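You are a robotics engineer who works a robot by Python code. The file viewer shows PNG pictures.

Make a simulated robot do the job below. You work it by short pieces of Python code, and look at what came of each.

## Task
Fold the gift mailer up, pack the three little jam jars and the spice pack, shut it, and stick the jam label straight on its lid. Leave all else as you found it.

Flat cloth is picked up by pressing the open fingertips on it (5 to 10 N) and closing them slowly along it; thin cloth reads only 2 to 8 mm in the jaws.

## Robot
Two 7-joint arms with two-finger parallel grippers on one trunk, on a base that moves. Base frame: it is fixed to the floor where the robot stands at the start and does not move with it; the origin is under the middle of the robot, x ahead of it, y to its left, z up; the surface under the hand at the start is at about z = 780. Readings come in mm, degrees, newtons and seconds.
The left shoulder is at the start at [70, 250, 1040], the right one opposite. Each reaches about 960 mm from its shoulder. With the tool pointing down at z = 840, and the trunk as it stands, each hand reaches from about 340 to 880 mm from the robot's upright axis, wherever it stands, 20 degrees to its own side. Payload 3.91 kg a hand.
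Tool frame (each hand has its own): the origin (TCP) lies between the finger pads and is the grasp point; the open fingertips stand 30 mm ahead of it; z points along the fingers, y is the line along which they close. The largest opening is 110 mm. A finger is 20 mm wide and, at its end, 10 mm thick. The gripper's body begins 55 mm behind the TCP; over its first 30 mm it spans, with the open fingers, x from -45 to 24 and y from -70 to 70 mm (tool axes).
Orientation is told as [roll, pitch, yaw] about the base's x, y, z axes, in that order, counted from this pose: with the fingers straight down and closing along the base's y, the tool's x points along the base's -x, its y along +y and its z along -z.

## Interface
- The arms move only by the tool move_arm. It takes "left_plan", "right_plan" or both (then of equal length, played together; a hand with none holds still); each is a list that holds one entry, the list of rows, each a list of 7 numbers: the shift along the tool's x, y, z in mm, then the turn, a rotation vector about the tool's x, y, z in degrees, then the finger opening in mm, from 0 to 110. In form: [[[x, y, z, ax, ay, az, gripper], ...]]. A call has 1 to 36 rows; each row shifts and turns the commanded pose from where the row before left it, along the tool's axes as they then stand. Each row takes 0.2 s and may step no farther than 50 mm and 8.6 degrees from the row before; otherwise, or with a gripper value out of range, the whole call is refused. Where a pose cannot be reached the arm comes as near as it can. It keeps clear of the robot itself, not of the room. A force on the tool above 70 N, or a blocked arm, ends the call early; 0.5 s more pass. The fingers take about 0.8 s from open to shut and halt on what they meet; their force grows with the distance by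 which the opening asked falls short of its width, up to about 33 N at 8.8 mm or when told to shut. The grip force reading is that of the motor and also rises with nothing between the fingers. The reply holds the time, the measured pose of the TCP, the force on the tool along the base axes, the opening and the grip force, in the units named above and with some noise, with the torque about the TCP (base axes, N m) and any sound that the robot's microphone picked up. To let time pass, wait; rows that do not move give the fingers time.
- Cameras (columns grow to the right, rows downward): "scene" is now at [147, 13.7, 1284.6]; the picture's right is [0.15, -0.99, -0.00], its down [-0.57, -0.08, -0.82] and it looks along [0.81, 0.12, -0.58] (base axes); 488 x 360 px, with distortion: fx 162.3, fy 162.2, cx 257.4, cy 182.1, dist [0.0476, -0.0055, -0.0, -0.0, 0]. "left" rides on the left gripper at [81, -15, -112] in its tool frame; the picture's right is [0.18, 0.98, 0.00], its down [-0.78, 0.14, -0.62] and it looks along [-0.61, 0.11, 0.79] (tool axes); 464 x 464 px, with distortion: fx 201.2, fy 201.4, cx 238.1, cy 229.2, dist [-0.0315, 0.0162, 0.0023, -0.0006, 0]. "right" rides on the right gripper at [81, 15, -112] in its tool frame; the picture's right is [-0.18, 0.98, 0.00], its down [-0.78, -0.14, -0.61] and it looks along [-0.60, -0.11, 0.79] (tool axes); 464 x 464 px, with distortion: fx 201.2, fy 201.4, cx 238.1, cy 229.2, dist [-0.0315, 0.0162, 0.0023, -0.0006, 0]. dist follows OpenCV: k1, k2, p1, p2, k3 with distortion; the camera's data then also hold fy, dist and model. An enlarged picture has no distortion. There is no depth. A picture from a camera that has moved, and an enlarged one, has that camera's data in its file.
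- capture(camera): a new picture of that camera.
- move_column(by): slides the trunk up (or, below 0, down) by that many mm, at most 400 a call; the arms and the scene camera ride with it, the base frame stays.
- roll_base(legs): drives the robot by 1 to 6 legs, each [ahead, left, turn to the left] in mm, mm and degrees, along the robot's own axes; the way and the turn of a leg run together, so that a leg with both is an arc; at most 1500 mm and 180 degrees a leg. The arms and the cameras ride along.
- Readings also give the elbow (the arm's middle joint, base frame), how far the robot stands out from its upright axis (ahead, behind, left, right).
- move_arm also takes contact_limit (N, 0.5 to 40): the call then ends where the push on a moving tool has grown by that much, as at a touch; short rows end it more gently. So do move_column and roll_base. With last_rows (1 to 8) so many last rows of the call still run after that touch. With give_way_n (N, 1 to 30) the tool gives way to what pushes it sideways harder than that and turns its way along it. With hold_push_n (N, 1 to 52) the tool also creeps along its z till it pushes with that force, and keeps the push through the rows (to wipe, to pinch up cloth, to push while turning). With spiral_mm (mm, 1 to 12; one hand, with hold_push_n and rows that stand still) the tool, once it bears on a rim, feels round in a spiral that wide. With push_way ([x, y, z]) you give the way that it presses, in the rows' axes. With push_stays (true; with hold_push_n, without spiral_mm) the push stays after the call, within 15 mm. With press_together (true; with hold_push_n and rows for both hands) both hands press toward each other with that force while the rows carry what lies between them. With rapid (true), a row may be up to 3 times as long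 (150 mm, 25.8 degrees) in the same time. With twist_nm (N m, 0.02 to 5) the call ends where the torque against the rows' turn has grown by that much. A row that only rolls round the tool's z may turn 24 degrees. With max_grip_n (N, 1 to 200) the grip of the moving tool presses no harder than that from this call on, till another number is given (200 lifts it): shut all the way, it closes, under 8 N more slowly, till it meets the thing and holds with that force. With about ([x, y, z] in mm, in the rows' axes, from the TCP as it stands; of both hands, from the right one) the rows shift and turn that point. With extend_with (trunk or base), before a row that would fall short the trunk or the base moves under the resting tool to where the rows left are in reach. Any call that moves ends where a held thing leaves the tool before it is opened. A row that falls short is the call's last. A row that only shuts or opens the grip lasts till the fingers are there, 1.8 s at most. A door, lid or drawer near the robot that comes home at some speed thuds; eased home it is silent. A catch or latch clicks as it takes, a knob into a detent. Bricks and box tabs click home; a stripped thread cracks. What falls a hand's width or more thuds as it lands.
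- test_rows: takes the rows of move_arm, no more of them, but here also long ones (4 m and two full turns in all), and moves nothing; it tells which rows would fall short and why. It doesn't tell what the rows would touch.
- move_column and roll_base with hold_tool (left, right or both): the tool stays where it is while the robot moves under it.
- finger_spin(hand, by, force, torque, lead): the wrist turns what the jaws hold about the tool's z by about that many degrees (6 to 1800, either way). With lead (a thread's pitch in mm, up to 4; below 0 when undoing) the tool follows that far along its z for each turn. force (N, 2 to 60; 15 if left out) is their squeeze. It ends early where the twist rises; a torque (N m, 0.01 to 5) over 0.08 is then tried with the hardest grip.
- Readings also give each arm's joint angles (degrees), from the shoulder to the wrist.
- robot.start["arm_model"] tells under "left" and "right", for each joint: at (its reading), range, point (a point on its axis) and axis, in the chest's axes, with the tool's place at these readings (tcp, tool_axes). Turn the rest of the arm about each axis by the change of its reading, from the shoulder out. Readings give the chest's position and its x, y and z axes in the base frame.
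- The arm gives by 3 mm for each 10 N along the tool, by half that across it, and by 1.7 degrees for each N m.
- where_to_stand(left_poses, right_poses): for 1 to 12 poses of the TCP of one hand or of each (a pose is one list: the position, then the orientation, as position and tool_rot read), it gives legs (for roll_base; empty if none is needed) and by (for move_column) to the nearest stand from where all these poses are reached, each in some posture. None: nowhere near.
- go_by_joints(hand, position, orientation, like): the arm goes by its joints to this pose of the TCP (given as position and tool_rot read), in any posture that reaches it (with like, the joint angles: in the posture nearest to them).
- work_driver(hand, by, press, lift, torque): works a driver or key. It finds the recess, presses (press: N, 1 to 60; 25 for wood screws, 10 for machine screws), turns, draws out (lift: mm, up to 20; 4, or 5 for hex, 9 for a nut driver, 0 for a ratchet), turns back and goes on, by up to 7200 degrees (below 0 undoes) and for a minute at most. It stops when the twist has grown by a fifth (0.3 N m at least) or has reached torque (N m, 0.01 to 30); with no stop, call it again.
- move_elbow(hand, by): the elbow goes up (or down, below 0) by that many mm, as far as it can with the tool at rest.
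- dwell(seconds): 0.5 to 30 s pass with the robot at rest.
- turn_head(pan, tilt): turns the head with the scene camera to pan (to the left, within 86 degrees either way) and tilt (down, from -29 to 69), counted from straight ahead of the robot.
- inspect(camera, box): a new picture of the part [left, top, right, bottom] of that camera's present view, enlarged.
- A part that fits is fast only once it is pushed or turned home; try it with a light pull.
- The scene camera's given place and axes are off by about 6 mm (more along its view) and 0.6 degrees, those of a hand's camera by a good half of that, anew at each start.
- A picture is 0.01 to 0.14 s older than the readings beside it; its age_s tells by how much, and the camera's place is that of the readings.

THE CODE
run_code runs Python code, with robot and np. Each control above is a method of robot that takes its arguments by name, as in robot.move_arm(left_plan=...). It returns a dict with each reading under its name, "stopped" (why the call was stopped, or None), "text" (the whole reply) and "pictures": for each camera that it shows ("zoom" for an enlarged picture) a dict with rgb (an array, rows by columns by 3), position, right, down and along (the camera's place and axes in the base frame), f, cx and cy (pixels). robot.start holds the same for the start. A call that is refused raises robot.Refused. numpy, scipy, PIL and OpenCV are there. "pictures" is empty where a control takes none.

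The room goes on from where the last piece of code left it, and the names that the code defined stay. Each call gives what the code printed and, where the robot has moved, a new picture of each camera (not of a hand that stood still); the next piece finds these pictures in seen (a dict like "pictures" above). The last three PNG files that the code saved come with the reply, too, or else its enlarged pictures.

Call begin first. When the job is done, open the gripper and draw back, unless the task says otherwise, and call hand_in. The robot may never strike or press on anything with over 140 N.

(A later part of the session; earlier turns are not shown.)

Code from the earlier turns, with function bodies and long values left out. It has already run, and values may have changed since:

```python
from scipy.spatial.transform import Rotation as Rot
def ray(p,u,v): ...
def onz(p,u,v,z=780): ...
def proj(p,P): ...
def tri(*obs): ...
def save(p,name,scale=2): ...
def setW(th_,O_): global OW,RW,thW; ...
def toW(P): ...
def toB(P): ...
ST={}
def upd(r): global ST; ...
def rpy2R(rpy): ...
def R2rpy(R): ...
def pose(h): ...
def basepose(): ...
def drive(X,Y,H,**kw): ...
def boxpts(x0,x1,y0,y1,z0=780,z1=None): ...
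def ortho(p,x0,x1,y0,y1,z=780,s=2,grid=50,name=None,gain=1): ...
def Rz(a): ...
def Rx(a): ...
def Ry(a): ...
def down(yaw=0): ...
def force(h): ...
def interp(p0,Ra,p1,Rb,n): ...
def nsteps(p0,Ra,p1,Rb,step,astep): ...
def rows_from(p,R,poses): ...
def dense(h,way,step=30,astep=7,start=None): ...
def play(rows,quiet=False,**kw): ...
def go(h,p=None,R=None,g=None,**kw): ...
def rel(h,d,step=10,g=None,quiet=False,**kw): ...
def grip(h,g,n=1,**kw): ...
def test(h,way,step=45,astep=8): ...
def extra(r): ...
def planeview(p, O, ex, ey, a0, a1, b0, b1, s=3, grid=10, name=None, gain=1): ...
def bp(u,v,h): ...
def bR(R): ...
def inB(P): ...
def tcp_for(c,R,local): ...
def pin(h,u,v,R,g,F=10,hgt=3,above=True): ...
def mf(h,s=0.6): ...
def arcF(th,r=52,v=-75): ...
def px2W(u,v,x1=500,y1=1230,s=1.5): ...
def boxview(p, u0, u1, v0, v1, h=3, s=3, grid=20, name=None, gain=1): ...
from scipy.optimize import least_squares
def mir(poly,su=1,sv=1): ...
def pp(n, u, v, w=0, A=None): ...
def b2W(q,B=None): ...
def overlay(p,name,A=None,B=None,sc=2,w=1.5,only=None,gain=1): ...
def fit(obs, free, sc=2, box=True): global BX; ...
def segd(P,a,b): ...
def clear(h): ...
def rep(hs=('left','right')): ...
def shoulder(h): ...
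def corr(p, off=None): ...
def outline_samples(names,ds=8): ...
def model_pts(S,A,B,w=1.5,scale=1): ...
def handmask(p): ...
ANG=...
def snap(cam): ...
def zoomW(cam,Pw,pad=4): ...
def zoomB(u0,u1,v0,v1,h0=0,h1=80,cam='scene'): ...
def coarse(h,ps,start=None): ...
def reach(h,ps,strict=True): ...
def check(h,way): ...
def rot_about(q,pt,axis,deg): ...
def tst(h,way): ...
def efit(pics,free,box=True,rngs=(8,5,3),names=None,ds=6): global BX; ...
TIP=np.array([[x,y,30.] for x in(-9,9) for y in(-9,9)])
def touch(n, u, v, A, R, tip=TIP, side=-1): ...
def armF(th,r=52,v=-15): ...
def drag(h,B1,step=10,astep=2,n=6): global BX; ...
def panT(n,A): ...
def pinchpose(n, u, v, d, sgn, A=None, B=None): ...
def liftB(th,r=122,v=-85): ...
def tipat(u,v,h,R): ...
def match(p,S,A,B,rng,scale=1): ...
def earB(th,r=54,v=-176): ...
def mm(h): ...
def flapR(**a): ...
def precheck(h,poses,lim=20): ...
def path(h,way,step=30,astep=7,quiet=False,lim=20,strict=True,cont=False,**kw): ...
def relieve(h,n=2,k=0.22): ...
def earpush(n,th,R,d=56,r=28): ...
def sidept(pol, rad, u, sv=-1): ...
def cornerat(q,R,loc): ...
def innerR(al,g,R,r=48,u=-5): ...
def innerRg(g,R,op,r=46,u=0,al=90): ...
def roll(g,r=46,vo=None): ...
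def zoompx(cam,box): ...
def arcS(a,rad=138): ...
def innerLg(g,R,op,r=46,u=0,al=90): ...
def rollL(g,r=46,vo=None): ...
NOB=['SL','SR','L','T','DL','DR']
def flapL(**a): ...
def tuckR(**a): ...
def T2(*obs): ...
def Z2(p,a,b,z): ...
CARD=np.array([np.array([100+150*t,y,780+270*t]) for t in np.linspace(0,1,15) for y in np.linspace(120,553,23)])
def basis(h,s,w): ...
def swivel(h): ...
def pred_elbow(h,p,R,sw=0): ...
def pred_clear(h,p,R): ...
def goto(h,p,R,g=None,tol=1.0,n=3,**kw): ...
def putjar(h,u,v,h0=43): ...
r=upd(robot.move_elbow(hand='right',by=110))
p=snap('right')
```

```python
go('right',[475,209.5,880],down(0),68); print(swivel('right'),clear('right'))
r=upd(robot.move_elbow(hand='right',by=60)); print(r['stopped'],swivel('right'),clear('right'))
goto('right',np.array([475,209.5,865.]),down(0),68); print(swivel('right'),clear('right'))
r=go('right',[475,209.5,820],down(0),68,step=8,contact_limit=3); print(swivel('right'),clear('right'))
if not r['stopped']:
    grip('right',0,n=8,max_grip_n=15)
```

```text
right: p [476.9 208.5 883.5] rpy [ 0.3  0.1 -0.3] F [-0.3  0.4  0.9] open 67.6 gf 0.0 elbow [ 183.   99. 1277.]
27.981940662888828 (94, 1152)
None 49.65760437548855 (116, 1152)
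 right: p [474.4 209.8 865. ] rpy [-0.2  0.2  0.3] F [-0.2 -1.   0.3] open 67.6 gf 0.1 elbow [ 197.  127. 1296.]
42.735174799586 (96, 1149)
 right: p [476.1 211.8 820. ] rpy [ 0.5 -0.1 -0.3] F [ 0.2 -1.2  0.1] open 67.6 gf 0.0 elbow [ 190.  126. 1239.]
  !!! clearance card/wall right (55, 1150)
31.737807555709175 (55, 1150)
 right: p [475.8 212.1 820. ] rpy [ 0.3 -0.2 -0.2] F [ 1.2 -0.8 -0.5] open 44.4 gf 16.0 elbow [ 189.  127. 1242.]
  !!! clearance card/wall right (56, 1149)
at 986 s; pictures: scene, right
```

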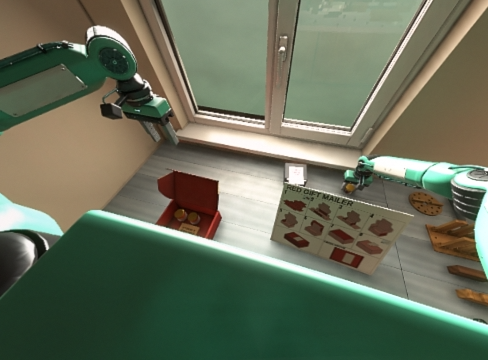

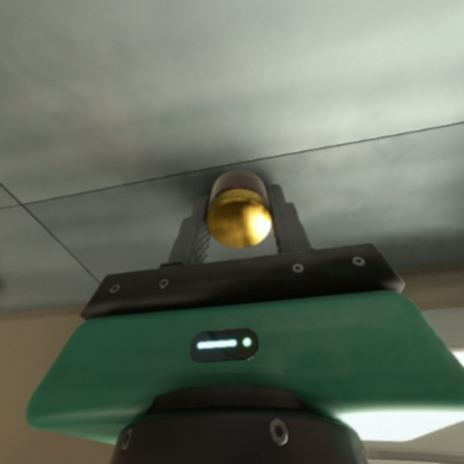

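```python
path('right',[([472,211,900],down(0),None),([465,211,1100],down(0),None),([440,230,1200],down(0),None),([300,380,1230],down(0),None)],step=25)
print(swivel('right'),clear('right'),ST['right_opening'])
drive(-404,696,0)
rep()
```

```text
right: p [ 301.3  377.8 1229.4] rpy [-0.1  0.1  0.1] F [-1.   0.5 -0.8] open 44.4 gf 15.9 elbow [ 123.   58. 1510.]
22.926952276443807 (193, 982) 44.4
drive None [-405.8  694.2   -0.2] [592.0, 290.0, 716.0, 547.0]
 left: p [  30.8 1101.  1232.9] rpy [-0.6  0.1  0.1] F [-0.2  0.5 -0.5] open 53.3 gf 0.0 elbow [-254. 1335. 1353.]
 right: p [ 132.8  545.6 1229. ] rpy [ 0.   0.  -0.1] F [ 0.2  0.4 -0.8] open 44.4 gf 16.3 elbow [ -47.  225. 1507.]
  !!! clearance card/wall left (581, 7)
at 994 s; pictures: scene, right, left
```

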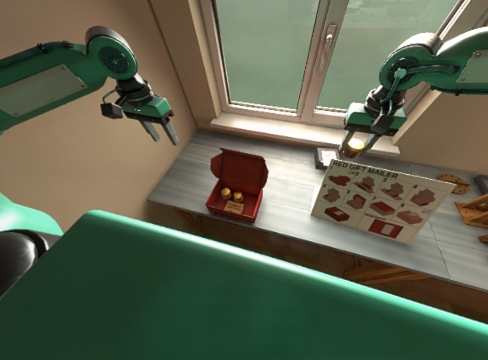

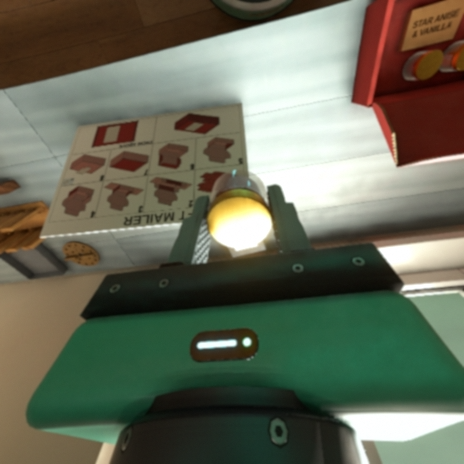

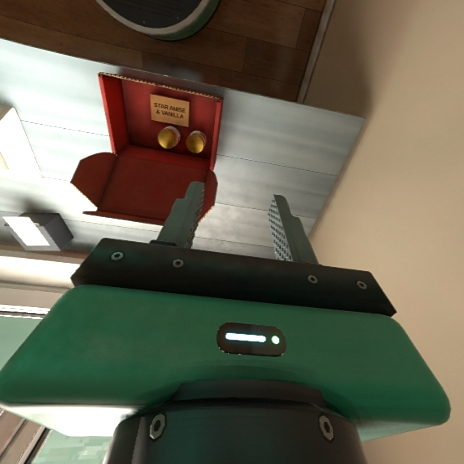

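```python
r=upd(robot.move_elbow(hand='left',by=150)); print(r['stopped'],clear('left'),toW(ST['left_elbow']))
R=bR(down(0))
way=[([70,720,1150],down(0),None),(bp(10,-80,280),R,None),(bp(25,-66,200),R,None)]
check('right',way+[(bp(32,-66,42),R,None)])
```

```text
None (581, 15) [-267.8 1326.5 1434.8]
right card 158 wall 492 reach 693 ok
at 996 s; pictures: scene
```

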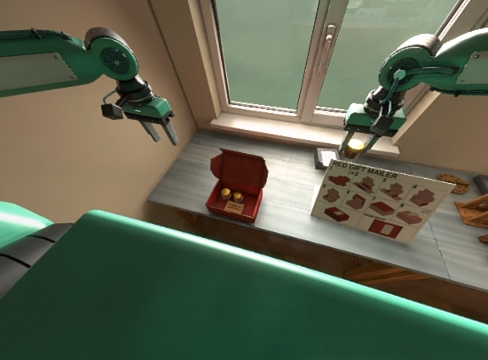

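```python
print([pred_clear('left',np.array(q,float),down(0)) for q in ([31,1101,1233],[100,1085,1240],[220,1070,1250])])
path('left',[([220,1070,1250],down(0),None)],lim=0)
print(clear('left'))
path('right',way,step=25,quiet=True)
goto('right',bp(31,-66,130),R)
p=snap('right'); overlay(p,'a.png',only=['base','F','B','SL','SR','L'])
```

```text
[(580, 7, 406), (545, 28, 465), (515, 82, 577)]
 left: p [ 218.7 1068.5 1247.2] rpy [0.1 0.1 0. ] F [ 1.   0.  -0.4] open 53.3 gf 0.0 elbow [-110. 1247. 1462.]
(519, 95)
 right: p [ 99.9 868.1 909.9] rpy [ 0.   0.1 -1. ] F [-0.5 -0.  -1. ] open 44.4 gf 15.7 elbow [  45.  546. 1285.]
at 1004 s; pictures: scene, right, left, a.png
```

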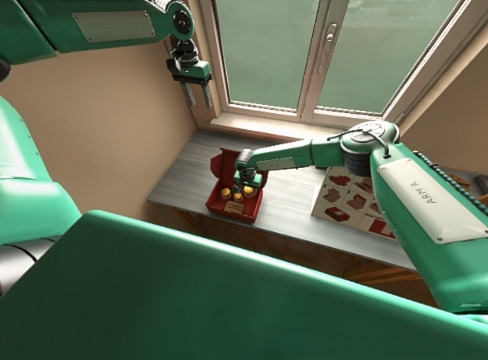

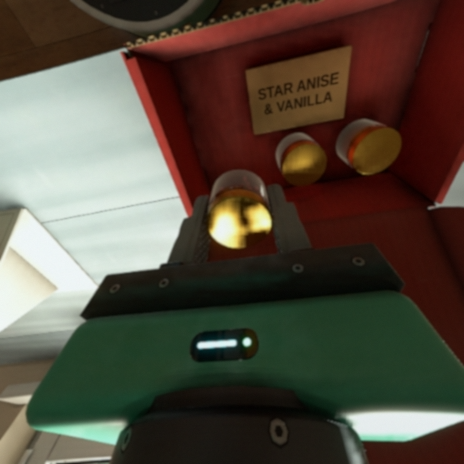

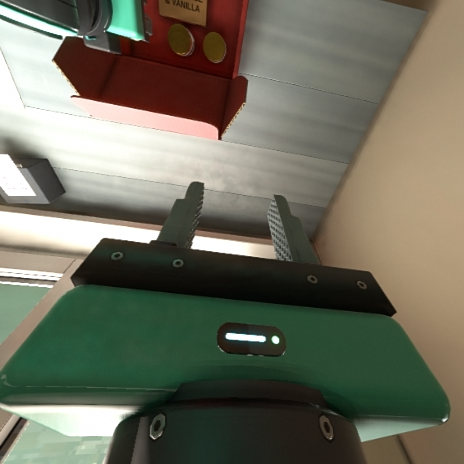

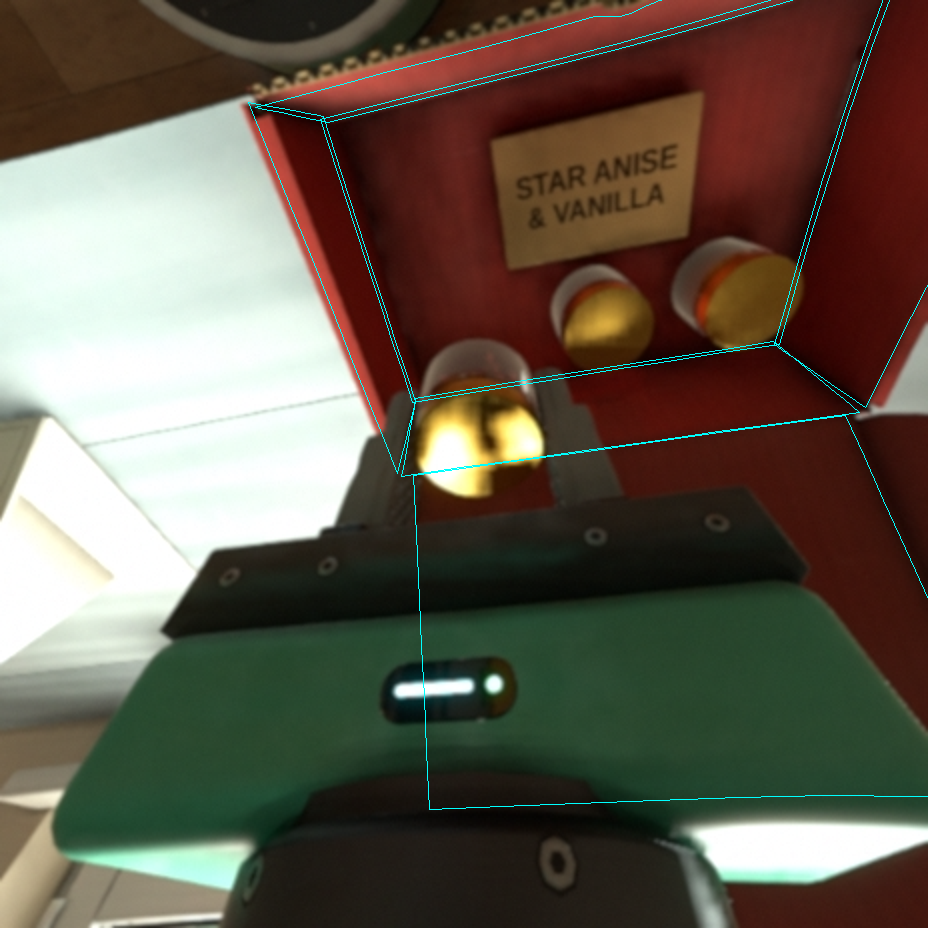

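```python
print(putjar('right',32,-65,h0=42.5))
save(snap('right'),'a.png')
```

```text
[ 32.  -63.   58.4]
  >> stopped in row 6 (right hand): the force on the tool changed by as much as was asked; the commanded pose now lies on the row's line, as far along as the tool got
  STOP: stopped in row 6 (right hand): the force on the tool changed by as much as was asked; the commanded pose now lies on the row's line, as far along as the tool got
[ 32.1 -65.5  43.7] [-0.4  0.1  0.9]
 right: p [101.4 868.5 823.5] rpy [ 0.   0.1 -1. ] F [-0.3  1.3  0.9] open 53.4 gf 0.0 elbow [  25.  558. 1208.]
 right: p [ 90.3 888.7 979.1] rpy [ 0.   0.  -0.5] F [-0.3  0.4 -0.2] open 53.4 gf 0.1 elbow [  48.  542. 1306.]
True
at 1016 s; pictures: scene, right, a.png
```

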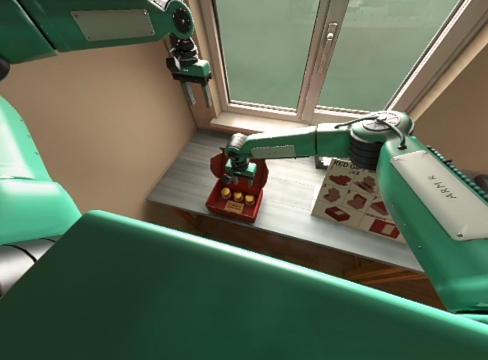

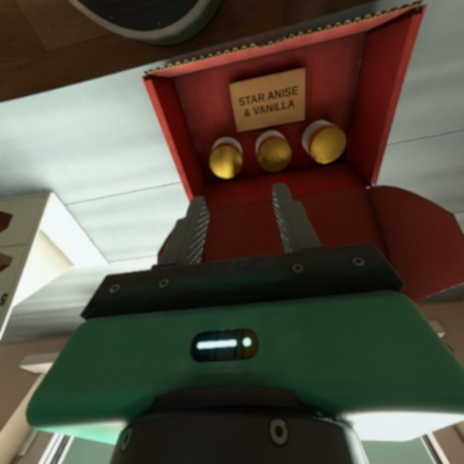

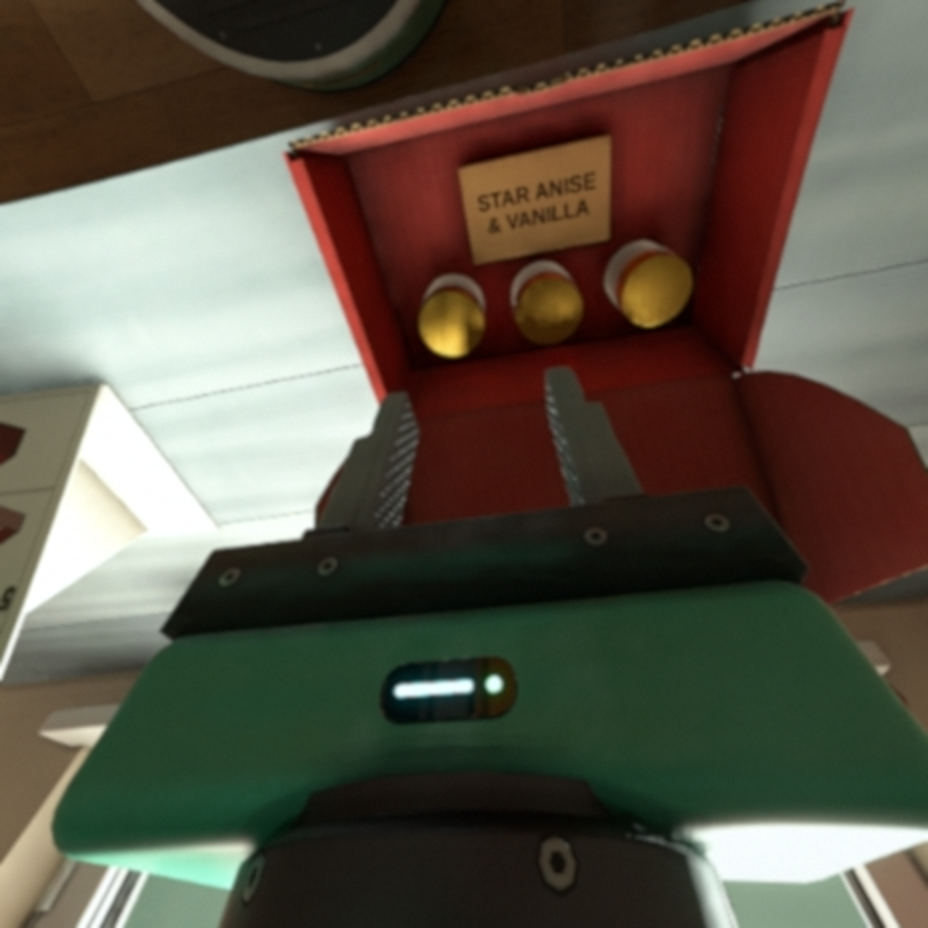

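```python
path('right',[(bp(-10,-100,300),down(0),None),([20,760,1130],down(0),30)])
pr=snap('right'); pl=snap('left'); ps=zoomB(-90,200,-190,190,0,270)
efit([pr,pl,ps],['B','L','T','DL','DR'],names=NOB)
overlay(pr,'a.png',only=NOB+['F','B']); overlay(ps,'b.png',only=NOB+['F','B'],sc=2)
c42,s42=np.cos(np.radians(42)),np.sin(np.radians(42))
def clampR(**a): return pinchpose('DR',254.5,-163.3,(-c42,s42),-1,dict(ANG,**a))
def clampL(**a): return pinchpose('DL',254.5,163.3,(-c42,-s42),1,dict(ANG,**a))
for a in (dict(),dict(DR=92),dict(DR=92,L=10),dict(DR=92,L=46)):
    p,R=clampR(**a); print(p.round(),R[:,2].round(2),R[:,0].round(2))
```

```text
right: p [  18.5  757.9 1131.7] rpy [ 0.   0.  -0.5] F [-0.1 -0.1  1.1] open 30.8 gf 0.1 elbow [  52.  402. 1417.]
efit n [46, 54, 68] res 0.33 BX [ 76.7 934.7  -0.7] {'B': 90.1, 'L': -32.8, 'T': 64.2, 'DL': 63.1, 'DR': 61.5}
[167. 799. 969.] [ 0.1  0.3 -0.9] [0.9 0.3 0.2]
[162. 826. 972.] [ 0.2 -0.  -1. ] [ 1.  -0.   0.2]
[ 81. 827. 948.] [ 0.8 -0.  -0.6] [ 0.6 -0.   0.8]
[ 40. 828. 889.] [ 1. -0. -0.] [ 0. -0.  1.]
at 1018 s; pictures: scene, right, a.png, b.png
```

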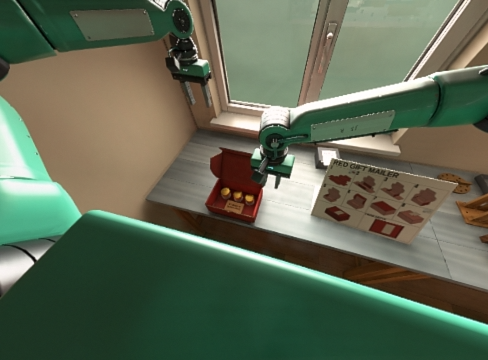

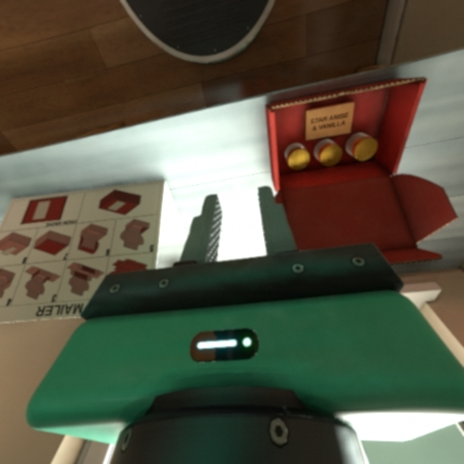

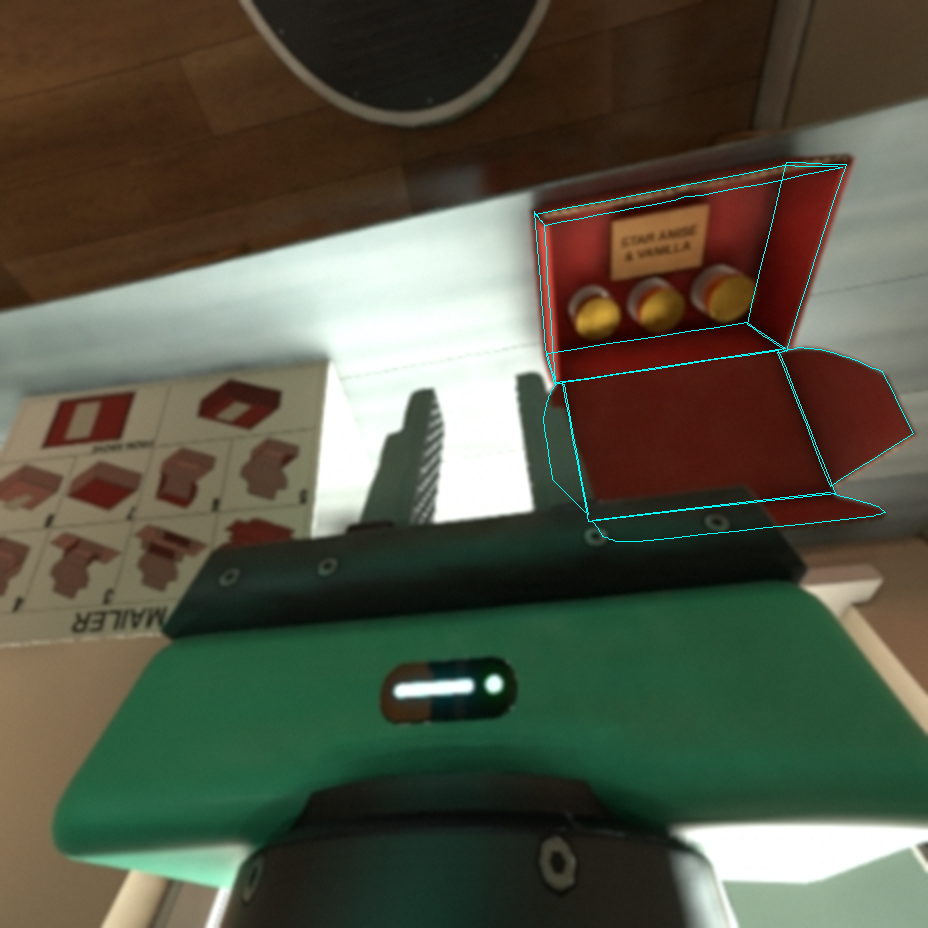

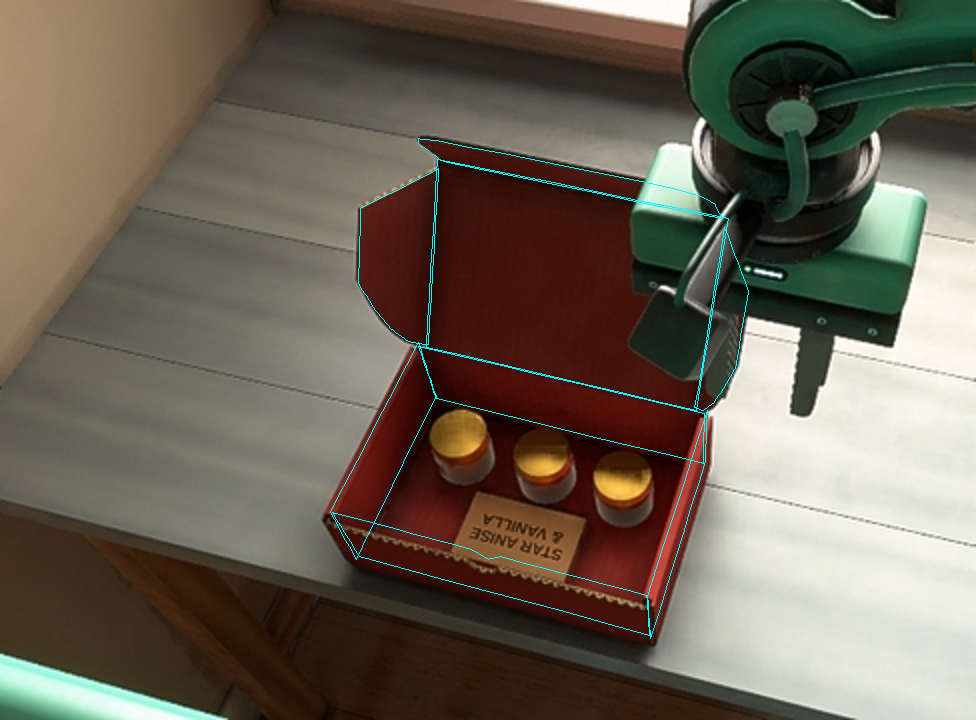

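```python
BX=[70.8,934.5,-0.8]; ANG.update(B=86,L=-29)
efit([pr,pl,ps],['B','L','T','DL','DR'],names=NOB,box=False)
overlay(ps,'b.png',only=NOB+['F','B'],sc=2)
def P6(p,R): return [*map(float,toB(p)),*map(float,R2rpy(RW@R))]
print(P6(*pose('right')), ST['right_position'], ST['right_tool_rot'])
L=[clampR(),clampR(DR=92),clampR(DR=92,L=10),clampR(DR=92,L=46)]
r=robot.where_to_stand(right_poses=[P6(*x) for x in L]); print(r['text'])
print(robot.start['arm_model']['right'])
```

```text
efit n [45, 53, 65] res 0.35 BX [ 70.8 934.5  -0.8] {'B': 85.3, 'L': -27.8, 'T': 64.0, 'DL': 62.3, 'DR': 62.0}
[847.1, 615.0, 1131.7, 0.0, 0.0, -38.0] [847.1, 615.0, 1131.7] [0.0, 0.0, -38.0]
legs: []
by: -100.0
{'at': [82.1, 39.92, -59.32, 119.32, -82.68, 115.21, -100.61], 'range': [[-66.0, 170.0], [-23.0, 147.0], [-147.0, 147.0], [2.0, 144.0], [-164.0, 164.0], [-115.0, 115.0], [-172.0, 172.0]], 'point': [[65.8, -174.4, 0.6], [65.8, -250.0, 0.6], [157.0, -327.0, -11.7], [382.1, -493.5, -31.7], [420.8, -392.9, 21.3], [462.1, -169.1, 128.6], [462.5, -169.2, 73.7]], 'axis': [[0.0, -1.0, 0.0], [-0.1335, 0.0, -0.9911], [0.7601, -0.6417, -0.1024], [-0.2097, -0.3913, 0.8961], [0.164, 0.8894, 0.4268], [-0.9828, 0.1847, -0.0072], [0.0072, -0.0004, -1.0]], 'slides': [False, False, False, False, False, False, False], 'tcp': [463.5, -169.2, -61.3], 'tool_axes': [[-1.0, 0.0005, -0.0072], [0.0005, 1.0, -0.0004], [0.0072, -0.0004, -1.0]]}
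at 1018 s; pictures: scene, b.png
```

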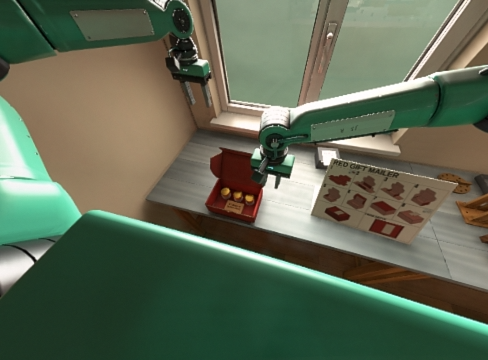

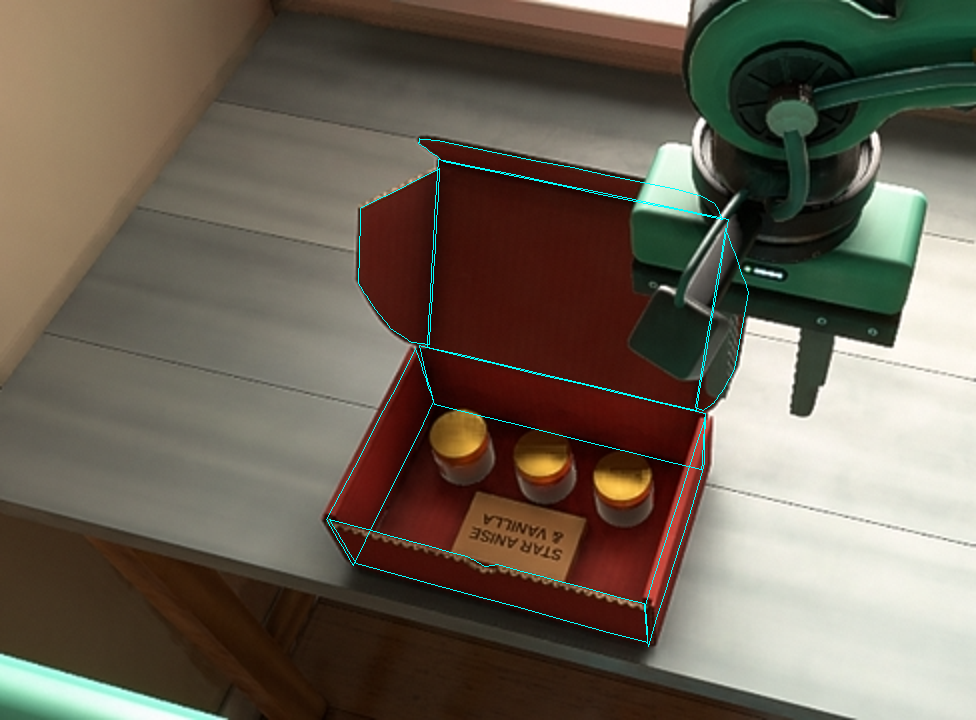

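```python
AM=robot.start['arm_model']
def fk(h,q):
    m=AM[h]; R=np.eye(3); t=np.zeros(3); pts=[]
    for i in range(7):
        a=np.array(m['axis'][i]); a=a/np.linalg.norm(a); c=np.array(m['point'][i]); pts.append(R@c+t)
        Ri=Rot.from_rotvec(a*np.radians(q[i]-m['at'][i])).as_matrix()
        t=R@(c-Ri@c)+t; R=R@Ri
    return R@np.array(m['tcp'])+t, R@np.array(m['tool_axes']).T, pts
def chest(st=None):
    if st is None: x,y,hd=basepose(); z=ST['chest position'][2]
    else: x,y,hd,z=st
    return np.array([x,y,z])+Rz(hd)@CH0,Rz(hd)
x,y,hd=basepose(); CH0=Rz(hd).T@(toW(ST['chest position'])-np.array([x,y,ST['chest position'][2]])); print(CH0)
for h in ('left','right'):
    c,C=chest(); p,R,pts=fk(h,ST[h+'_joint angles']); print(h,ST[h+'_joint angles'],c+C@p,pose(h)[0],np.abs(C@R-pose(h)[1]).max().round(3),c+C@pts[3],toW(ST[h+'_elbow']))
def ik(h,p,R,q0,st=None,sw=10):
    c,C=chest(st); pc=C.T@(p-c); Rc=C.T@R; sg=1 if h=='left' else -1
    def res(q):
        a,A,pts=fk(h,q); s=pts[1]; w=pts[5]; n=(w-s)/np.linalg.norm(w-s)
        o=np.cross([0,0,1.],n)*sg; o/=np.linalg.norm(o); up=np.cross(n,o)*sg
        e=pts[3]-s; ang=np.degrees(np.arctan2(e@up,e@o))
        return np.r_[a-pc,np.degrees(Rot.from_matrix(Rc.T@A).as_rotvec())*3,(ang-sw)*0.02]
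    rg=np.array(AM[h]['range'])
    s=least_squares(res,np.clip(q0,rg[:,0]+.1,rg[:,1]-.1),bounds=(rg[:,0],rg[:,1]))
    a,A,pts=fk(h,s.x); return s.x,np.linalg.norm(s.fun[:6]),c+C@pts[3],s.fun[6]/0.02+sw
def sim(h,poses,st=None,q0=None,sw=10,every=1):
    q=np.array(q0 if q0 is not None else ST[h+'_joint angles'],float); rg=np.array(AM[h]['range'])
    for i,(p,R,*_) in enumerate(poses):
        q,e,el,s=ik(h,np.array(p,float),R,q,st,sw)
        if i%every==0 or i==len(poses)-1: print('  ',q.round(),'err %.1f'%e,'elbow',el.round(),'sw %.0f'%s,'margin %.0f'%np.minimum(q-rg[:,0],rg[:,1]-q).min())
    return q
pre=[([20,760,1130],down(-90)),([100,760,1130],down(-170))]
for st in [(-405,694,0,1337),(-405,694,0,1237),(-480,694,0,1237),(-520,694,0,1200)]:
    print(st); sim('right',pre+[clampR(),clampR(DR=92),clampR(DR=92,L=-5),clampR(DR=92,L=20),clampR(DR=92,L=46)],st)
```

```text
[1.4 1.7 0. ]
left [120.4, 51.6, -119.2, 89.4, 108.1, -86.0, 32.2] [ 216.9 1065.6 1253.4] [ 218.8 1070.2 1247.8] 0.009 [-105.8 1247.4 1462.2] [-108.5 1247.8 1462.8]
right [102.3, 9.2, -103.7, 110.9, -82.7, 75.0, -80.0] [  15.2  755.9 1134.8] [  18.5  757.9 1131.7] 0.007 [  50.1  399.5 1418.7] [  52.4  402.1 1417.3]
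(-405, 694, 0, 1337)
   [ 96.  10. -99. 110. -86.  80.   9.] err 0.0 elbow [  57.  396. 1380.] sw 10 margin 33
   [ 96.  10. -99.  97. -85.  81.  77.] err 0.0 elbow [  58.  396. 1376.] sw 10 margin 33
   [  82.    9. -108.   84.  -99.   51.   58.] err 0.0 elbow [  56.  404. 1277.] sw 10 margin 32
   [  82.   -3. -108.   76. -103.   71.   87.] err 0.0 elbow [  56.  488. 1280.] sw 10 margin 20
   [  81.   -4. -113.   92. -133.   79.  112.] err 0.0 elbow [  54.  491. 1267.] sw 10 margin 19
   [  74.  -10. -123.   96. -159.   96.  128.] err 0.0 elbow [  35.  531. 1219.] sw 10 margin 5
   [  70.  -23. -143.   86. -164.  109.  146.] err 14.4 elbow [  -2.  613. 1198.] sw 24 margin 0
(-405, 694, 0, 1237)
   [104.  11. -91. 108. -76.  87.   7.] err 0.0 elbow [  47.  391. 1334.] sw 10 margin 28
   [103.  10. -93.  96. -77.  88.  75.] err 0.0 elbow [  49.  393. 1329.] sw 10 margin 27
   [  90.   11. -103.   90.  -93.   58.   58.] err 0.0 elbow [  59.  390. 1234.] sw 10 margin 34
   [  90.   -1. -102.   81.  -97.   78.   87.] err 0.0 elbow [  62.  475. 1236.] sw 10 margin 22
   [  89.   -2. -105.   98. -125.   84.  109.] err 0.0 elbow [  61.  478. 1225.] sw 10 margin 21
   [  82.   -8. -115.  105. -152.  101.  124.] err 0.0 elbow [  52.  518. 1179.] sw 10 margin 12
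   [  82.  -23. -137.   98. -161.  115.  144.] err 1.2 elbow [  19.  615. 1171.] sw 28 margin 0
(-480, 694, 0, 1237)
   [103.  10. -93.  97. -77.  88.  -4.] err 0.0 elbow [ -27.  393. 1329.] sw 10 margin 27
   [102.   8. -95.  82. -77.  89.  64.] err 0.0 elbow [ -23.  411. 1322.] sw 10 margin 26
   [  89.    7. -103.   74.  -85.   58.   44.] err 0.0 elbow [ -14.  415. 1227.] sw 10 margin 30
   [  89.   -5. -102.   65.  -95.   77.   74.] err 0.0 elbow [ -16.  498. 1229.] sw 10 margin 18
   [  88.   -1. -105.   87. -124.   79.   99.] err 0.0 elbow [ -14.  475. 1221.] sw 10 margin 22
   [  82.   -4. -112.   97. -154.   92.  117.] err 0.0 elbow [ -20.  495. 1178.] sw 10 margin 10
   [  83.  -19. -137.   91. -164.  105.  141.] err 0.0 elbow [ -44.  590. 1180.] sw 31 margin 0
(-520, 694, 0, 1200)
   [105.   9. -92.  88. -75.  91. -11.] err 0.0 elbow [ -69.  401. 1307.] sw 10 margin 24
   [104.   5. -94.  72. -76.  92.  57.] err 0.0 elbow [ -65.  429. 1299.] sw 10 margin 23
   [  91.    5. -101.   65.  -80.   62.   37.] err 0.0 elbow [ -53.  433. 1206.] sw 10 margin 28
   [  91.   -7. -100.   55.  -92.   79.   66.] err 0.0 elbow [ -59.  516. 1207.] sw 10 margin 16
   [  91.   -2. -102.   81. -120.   78.   92.] err 0.0 elbow [ -53.  476. 1202.] sw 10 margin 21
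   [  85.   -3. -109.   94. -152.   89.  112.] err 0.0 elbow [ -56.  484. 1161.] sw 10 margin 12
   [  87.  -16. -133.   91. -164.  101.  137.] err 0.0 elbow [ -74.  572. 1171.] sw 32 margin 0
at 1018 s; pictures: none, as the robot has not moved
```

```python
for st in [(-480,694,0,1130),(-520,694,0,1080),(-480,720,10,1130),(-450,694,-10,1130)]:
    print(st); sim('right',pre+[clampR(),clampR(DR=92),clampR(DR=92,L=-5),clampR(DR=92,L=20),clampR(DR=92,L=45)],st,sw=0)
print('flip')
for st in [(-405,694,0,1237),(-480,694,0,1237)]:
    print(st); sim('right',[clampR(),clampR(DR=92),clampR(DR=92,L=-5),clampR(DR=92,L=20),clampR(DR=92,L=45)],st,q0=[90,11,-103,90,87,-58,-122],sw=0)
print('left')
preL=[([200,1070,1200],down(-90)),([200,1070,1200],down(-170))]
for st in [(-480,694,0,1237),(-480,600,0,1130)]:
    print(st); sim('left',preL+[clampL(),clampL(DL=92),clampL(DL=92,L=-5),clampL(DL=92,L=20),clampL(DL=92,L=45)],st,sw=0)
```

```text
(-480, 694, 0, 1130)
   [104.   9. -79.  91. -75. 103.  -5.] err 0.0 elbow [ -28.  403. 1232.] sw -0 margin 12
   [104.   6. -81.  76. -79. 103.  63.] err 0.0 elbow [ -26.  423. 1231.] sw -0 margin 12
   [ 91.   9. -89.  76. -87.  72.  45.] err 0.0 elbow [ -14.  406. 1140.] sw -0 margin 32
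   [ 92.  -4. -89.  66. -98.  90.  72.] err 0.0 elbow [ -15.  490. 1146.] sw 0 margin 19
   [  90.    0.  -90.   89. -123.   91.   91.] err 0.0 elbow [ -13.  463. 1129.] sw 0 margin 23
   [  83.   -1.  -97.  102. -153.  101.  105.] err 0.0 elbow [ -16.  472. 1083.] sw 0 margin 11
   [  91.  -12. -123.  102. -164.  109.  130.] err 0.0 elbow [ -25.  547. 1127.] sw 24 margin 0
(-520, 694, 0, 1080)
   [108.   7. -77.  80. -74. 107. -12.] err 0.0 elbow [ -74.  420. 1208.] sw -0 margin 8
   [108.   2. -80.  62. -79. 107.  54.] err 0.0 elbow [ -73.  453. 1206.] sw 0 margin 8
   [ 95.   5. -87.  65. -83.  76.  38.] err 0.0 elbow [ -54.  430. 1116.] sw -0 margin 28
   [ 96.  -7. -86.  54. -96.  92.  64.] err 0.0 elbow [ -61.  516. 1122.] sw -0 margin 16
   [  93.   -0.  -87.   82. -119.   90.   84.] err 0.0 elbow [ -54.  469. 1105.] sw -0 margin 23
   [  87.    0.  -93.   98. -150.   98.   99.] err 0.0 elbow [ -53.  465. 1061.] sw 0 margin 14
   [  94.   -8. -118.  101. -164.  104.  123.] err 0.0 elbow [ -60.  520. 1102.] sw 23 margin 0
(-480, 720, 10, 1130)
   [105.  25. -80. 103. -72. 103.   1.] err 0.0 elbow [   6.  400. 1234.] sw 0 margin 12
   [105.  23. -83.  89. -76. 103.  69.] err 0.0 elbow [   9.  412. 1232.] sw -0 margin 12
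   [ 91.  27. -89.  89. -89.  72.  51.] err 0.0 elbow [  18.  392. 1140.] sw -0 margin 43
   [ 92.  15. -89.  82. -98.  91.  79.] err 0.0 elbow [  29.  475. 1146.] sw 0 margin 24
   [  90.   16.  -90.  102. -122.   94.   97.] err 0.0 elbow [  29.  462. 1129.] sw 0 margin 21
   [  83.   13.  -97.  114. -153.  106.  108.] err 0.0 elbow [  27.  483. 1082.] sw 0 margin 9
   [  94.   -2. -127.  112. -160.  115.  137.] err 0.0 elbow [  17.  585. 1147.] sw 28 margin 0
(-450, 694, -10, 1130)
   [104.  -2. -77.  88. -76. 103.  -7.] err 0.0 elbow [ -41.  405. 1232.] sw 0 margin 12
   [104.  -6. -79.  72. -79. 103.  60.] err 0.0 elbow [ -39.  429. 1230.] sw 0 margin 12
   [ 91.  -3. -89.  71. -87.  72.  43.] err 0.0 elbow [ -27.  412. 1140.] sw -0 margin 20
   [ 92. -16. -88.  61. -98.  90.  69.] err 0.0 elbow [ -31.  498. 1146.] sw 0 margin 7
   [  90.  -11.  -90.   86. -123.   90.   89.] err 0.0 elbow [ -27.  464. 1129.] sw 0 margin 12
   [  83.  -12.  -98.   99. -153.   99.  103.] err 0.0 elbow [ -30.  470. 1084.] sw 0 margin 11
   [  91.  -23. -123.   99. -164.  107.  129.] err 0.0 elbow [ -40.  541. 1127.] sw 25 margin 0
flip
(-405, 694, 0, 1237)
   [  83.   12.  -95.   90.   81.  -65. -122.] err 0.0 elbow [  55.  383. 1190.] sw 0 margin 35
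   [ 84.  -0. -95.  81.  75. -85. -95.] err 0.0 elbow [  60.  469. 1196.] sw -0 margin 23
   [ 82.  -0. -99.  98.  49. -91. -76.] err 0.0 elbow [  58.  468. 1178.] sw 0 margin 23
   [  75.   -5. -109.  105.   20. -105.  -63.] err 0.0 elbow [  45.  499. 1132.] sw -0 margin 10
   [  59.   -6. -116.   98.  -18. -115.  -69.] err 0.0 elbow [  -1.  509. 1030.] sw -10 margin 0
(-480, 694, 0, 1237)
   [  83.    8.  -94.   74.   87.  -65. -136.] err 0.0 elbow [ -17.  409. 1190.] sw 0 margin 31
   [  84.   -4.  -94.   65.   77.  -83. -107.] err 0.0 elbow [ -17.  493. 1196.] sw 0 margin 19
   [ 82.  -0. -97.  87.  50. -84. -85.] err 0.0 elbow [ -17.  467. 1179.] sw 0 margin 23
   [  75.   -2. -106.   97.   19.  -95.  -70.] err 0.0 elbow [ -28.  479. 1133.] sw -0 margin 20
   [  66.   -6. -117.   91.  -11. -106.  -63.] err 0.0 elbow [ -54.  506. 1070.] sw -0 margin 9
left
(-480, 694, 0, 1237)
   [ 106.   46.  -94.   73.   99. -101.  -63.] err 0.0 elbow [-131. 1219. 1318.] sw 0 margin 14
   [ 106.   46.  -94.   73.   99. -101. -143.] err 0.0 elbow [-131. 1219. 1318.] sw -0 margin 14
   [  70.   57.  -74.   87.   90.  -75. -172.] err 16.1 elbow [-192. 1272. 1164.] sw -6 margin 0
   [  80.   54.  -88.   93.   77.  -78. -139.] err 0.0 elbow [-163. 1256. 1196.] sw -0 margin 33
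   [  70.   65.  -83.  114.   50.  -64. -122.] err 0.0 elbow [-239. 1301. 1176.] sw -0 margin 30
   [  38.   71.  -65.  125.    5.  -54. -100.] err 0.0 elbow [-315. 1318. 1126.] sw 0 margin 19
   [ 11.  65. -55. 119. -49. -52. -70.] err 0.0 elbow [-365. 1302. 1061.] sw 0 margin 25
(-480, 600, 0, 1130)
   [ 117.   44. -100.   56.  101. -109.  -79.] err 0.0 elbow [-146. 1118. 1266.] sw -0 margin 6
   [ 117.   44. -100.   55.  101. -109. -159.] err 0.0 elbow [-146. 1118. 1266.] sw -0 margin 6
   [  72.   62.  -61.   84.   90.  -89. -172.] err 39.0 elbow [-215. 1196. 1078.] sw -16 margin 0
   [  94.   61.  -92.   89.   87.  -84. -151.] err 0.0 elbow [-202. 1192. 1146.] sw -0 margin 21
   [  89.   76.  -89.  111.   69.  -64. -139.] err 0.0 elbow [-296. 1235. 1129.] sw -0 margin 33
   [   6.   83.  -17.  126.   31.  -45. -119.] err 0.0 elbow [-388. 1248. 1081.] sw 0 margin 18
   [-25.  72.  -2. 125. -33. -35. -79.] err 0.0 elbow [-446. 1233. 1012.] sw -0 margin 19
at 1018 s; pictures: none, as the robot has not moved
```

```python
cA,sA=np.cos(np.radians(35)),np.sin(np.radians(35))
def clampR(**a): return pinchpose('DR',251.5,-165.3,(-cA,sA),-1,dict(ANG,**a))
print(TIP.min(0),TIP.max(0),len(TIP))
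RG=bR(Rx(-30)@down(-90)); print(RG[:,2],RG[:,0])
def guideL(**a): return touch('DL',251.5,154.3,dict(ANG,**a),RG),RG
def Lof(psi): return 180-ANG['B']-psi
RP=bR(down(-90))
for st in [(-480,665,0,1237),(-470,660,5,1237)]:
    print(st); sim('right',pre+[clampR(),clampR(DR=92),clampR(DR=92,L=Lof(100)),clampR(DR=92,L=Lof(80)),clampR(DR=92,L=Lof(65)),clampR(DR=92,L=Lof(54))],st,sw=5)
    print(' left'); sim('left',[([150,1080,1150],down(-90)),guideL(L=Lof(80)),guideL(L=Lof(80),DL=94),guideL(L=Lof(54),DL=94),(bp(10,20,220),RP),(bp(10,20,110),RP)],st,sw=0)
```

```text
[-9. -9. 30.] [ 9.  9. 30.] 4
[-0.  -0.5 -0.9] [ 0.   0.9 -0.5]
(-480, 665, 0, 1237)
   [ 99.   6. -89.  93. -80.  92.  -3.] err 0.0 elbow [ -19.  392. 1305.] sw 5 margin 23
   [ 99.   4. -90.  78. -81.  92.  65.] err 0.0 elbow [ -17.  409. 1301.] sw 5 margin 23
   [ 86.   1. -98.  65. -82.  67.  39.] err 0.0 elbow [ -14.  427. 1208.] sw 5 margin 24
   [ 86. -10. -98.  55. -91.  82.  68.] err 0.0 elbow [ -23.  507. 1211.] sw 5 margin 13
   [  85.   -5. -100.   79. -118.   80.   92.] err 0.0 elbow [ -17.  471. 1204.] sw 5 margin 18
   [  81.   -6. -106.   90. -143.   87.  108.] err 0.0 elbow [ -22.  476. 1175.] sw 5 margin 17
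   [  77.   -8. -112.   92. -161.   95.  116.] err 0.0 elbow [ -31.  492. 1141.] sw 5 margin 3
   [  79.  -14. -123.   90. -164.   99.  128.] err 0.0 elbow [ -37.  530. 1156.] sw 16 margin 0
 left
   [103.  56. -95.  85.  97. -97. -61.] err 0.0 elbow [-181. 1239. 1292.] sw -0 margin 18
   [ 70.  67. -78.  85. 113. -75. -79.] err 0.0 elbow [-246. 1277. 1182.] sw 0 margin 40
   [ 69.  68. -78.  91. 111. -73. -75.] err 0.0 elbow [-254. 1280. 1182.] sw 0 margin 42
   [ 57.  71. -69.  95. 108. -71. -75.] err 0.0 elbow [-282. 1288. 1162.] sw 0 margin 44
   [ 84.  54. -89. 106.  85. -87. -39.] err 0.0 elbow [-165. 1230. 1212.] sw -0 margin 28
   [ 70.  52. -88. 101.  76. -80. -41.] err 0.0 elbow [-166. 1221. 1152.] sw 0 margin 35
(-470, 660, 5, 1237)
   [100.  12. -89.  99. -80.  92.   2.] err 0.0 elbow [  12.  390. 1306.] sw 5 margin 23
   [ 99.  10. -90.  85. -81.  92.  70.] err 0.0 elbow [  13.  400. 1303.] sw 5 margin 23
   [ 86.   9. -98.  73. -84.  66.  45.] err 0.0 elbow [  18.  412. 1210.] sw 5 margin 32
   [ 87.  -3. -98.  63. -92.  82.  74.] err 0.0 elbow [  12.  490. 1213.] sw 5 margin 20
   [  86.    1. -100.   85. -119.   82.   97.] err 0.0 elbow [  15.  468. 1205.] sw 5 margin 24
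   [  82.   -1. -106.   95. -143.   91.  112.] err 0.0 elbow [   9.  481. 1175.] sw 5 margin 21
   [  77.   -4. -112.   96. -160.   99.  119.] err 0.0 elbow [  -1.  500. 1141.] sw 5 margin 4
   [  79.  -10. -123.   94. -164.  103.  129.] err 0.0 elbow [  -9.  537. 1151.] sw 15 margin 0
 left
   [101.  50. -93.  82.  97. -97. -62.] err 0.0 elbow [-184. 1232. 1292.] sw 0 margin 18
   [ 74.  60. -83.  82. 113. -76. -80.] err 0.0 elbow [-247. 1271. 1183.] sw 0 margin 39
   [ 73.  62. -82.  88. 112. -74. -76.] err 0.0 elbow [-256. 1275. 1182.] sw 0 margin 41
   [ 65.  65. -77.  93. 108. -71. -75.] err 0.0 elbow [-284. 1284. 1162.] sw 0 margin 44
   [ 84.  48. -90. 103.  86. -87. -41.] err 0.0 elbow [-171. 1225. 1212.] sw -0 margin 28
   [ 73.  46. -90.  99.  76. -79. -42.] err 0.0 elbow [-172. 1215. 1152.] sw 0 margin 36
at 1018 s; pictures: none, as the robot has not moved
```

```python
drive(-480,662,3)
r=upd(robot.move_column(by=-100)); rep()
p,R=clampR(); pa=p-R[:,2]*110
way=[([0,720,1120],down(-90),26),([90,730,1130],down(-165),26),(pa,R,26)]
check('right',way+[(p,R,26)])
print(pa)
```

```text
drive None [-486.4  659.2    3.4] [681.0, 290.0, 639.0, 364.0]
 left: p [ 120.4 1067.4 1149.5] rpy [ 0.1 -0.   3. ] F [0.5 0.2 0.7] open 53.3 gf 0.0 elbow [-213. 1230. 1361.]
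 right: p [ -62.9  745.5 1032.1] rpy [-0.1 -0.3  2.6] F [0.1 0.1 0.1] open 30.8 gf 0.0 elbow [ -12.  391. 1314.]
right card 146 wall 614 reach 663 ok
[ 164.7  768.  1073.1]
at 1022 s; pictures: scene, right, left
```

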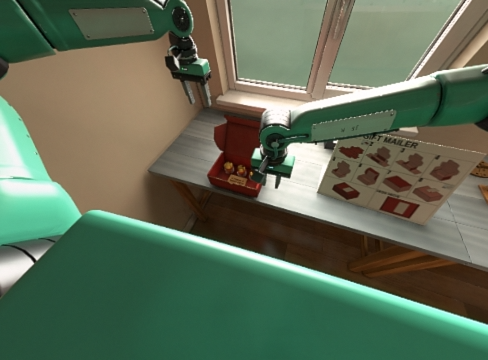

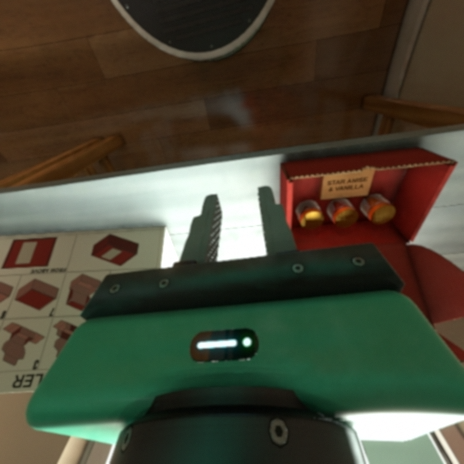

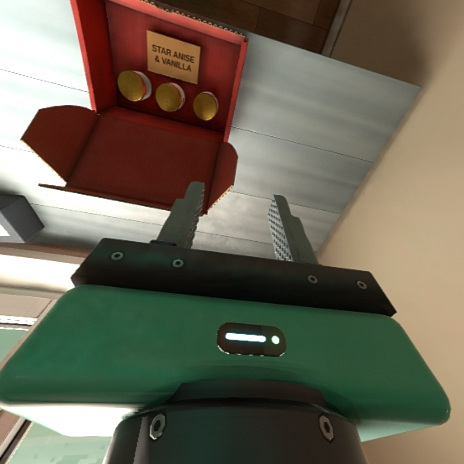

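```python
path('right',way,quiet=True)
goto('right',p-R[:,2]*70,R,26)
pr=snap('right'); pl=snap('left'); ps=zoomB(-90,200,-190,190,0,270)
overlay(pr,'a.png',only=NOB+['F','B']); overlay(pl,'b.png',only=NOB+['F','B']); overlay(ps,'c.png',only=NOB+['F','B'])
```

```text
right: p [ 164.7  778.3 1034.6] rpy [ -14.7    5.1 -158.2] F [-0.  -0.8 -0.4] open 25.6 gf 0.0 elbow [  -6.  408. 1305.]
at 1034 s; pictures: scene, right, a.png, b.png, c.png
```

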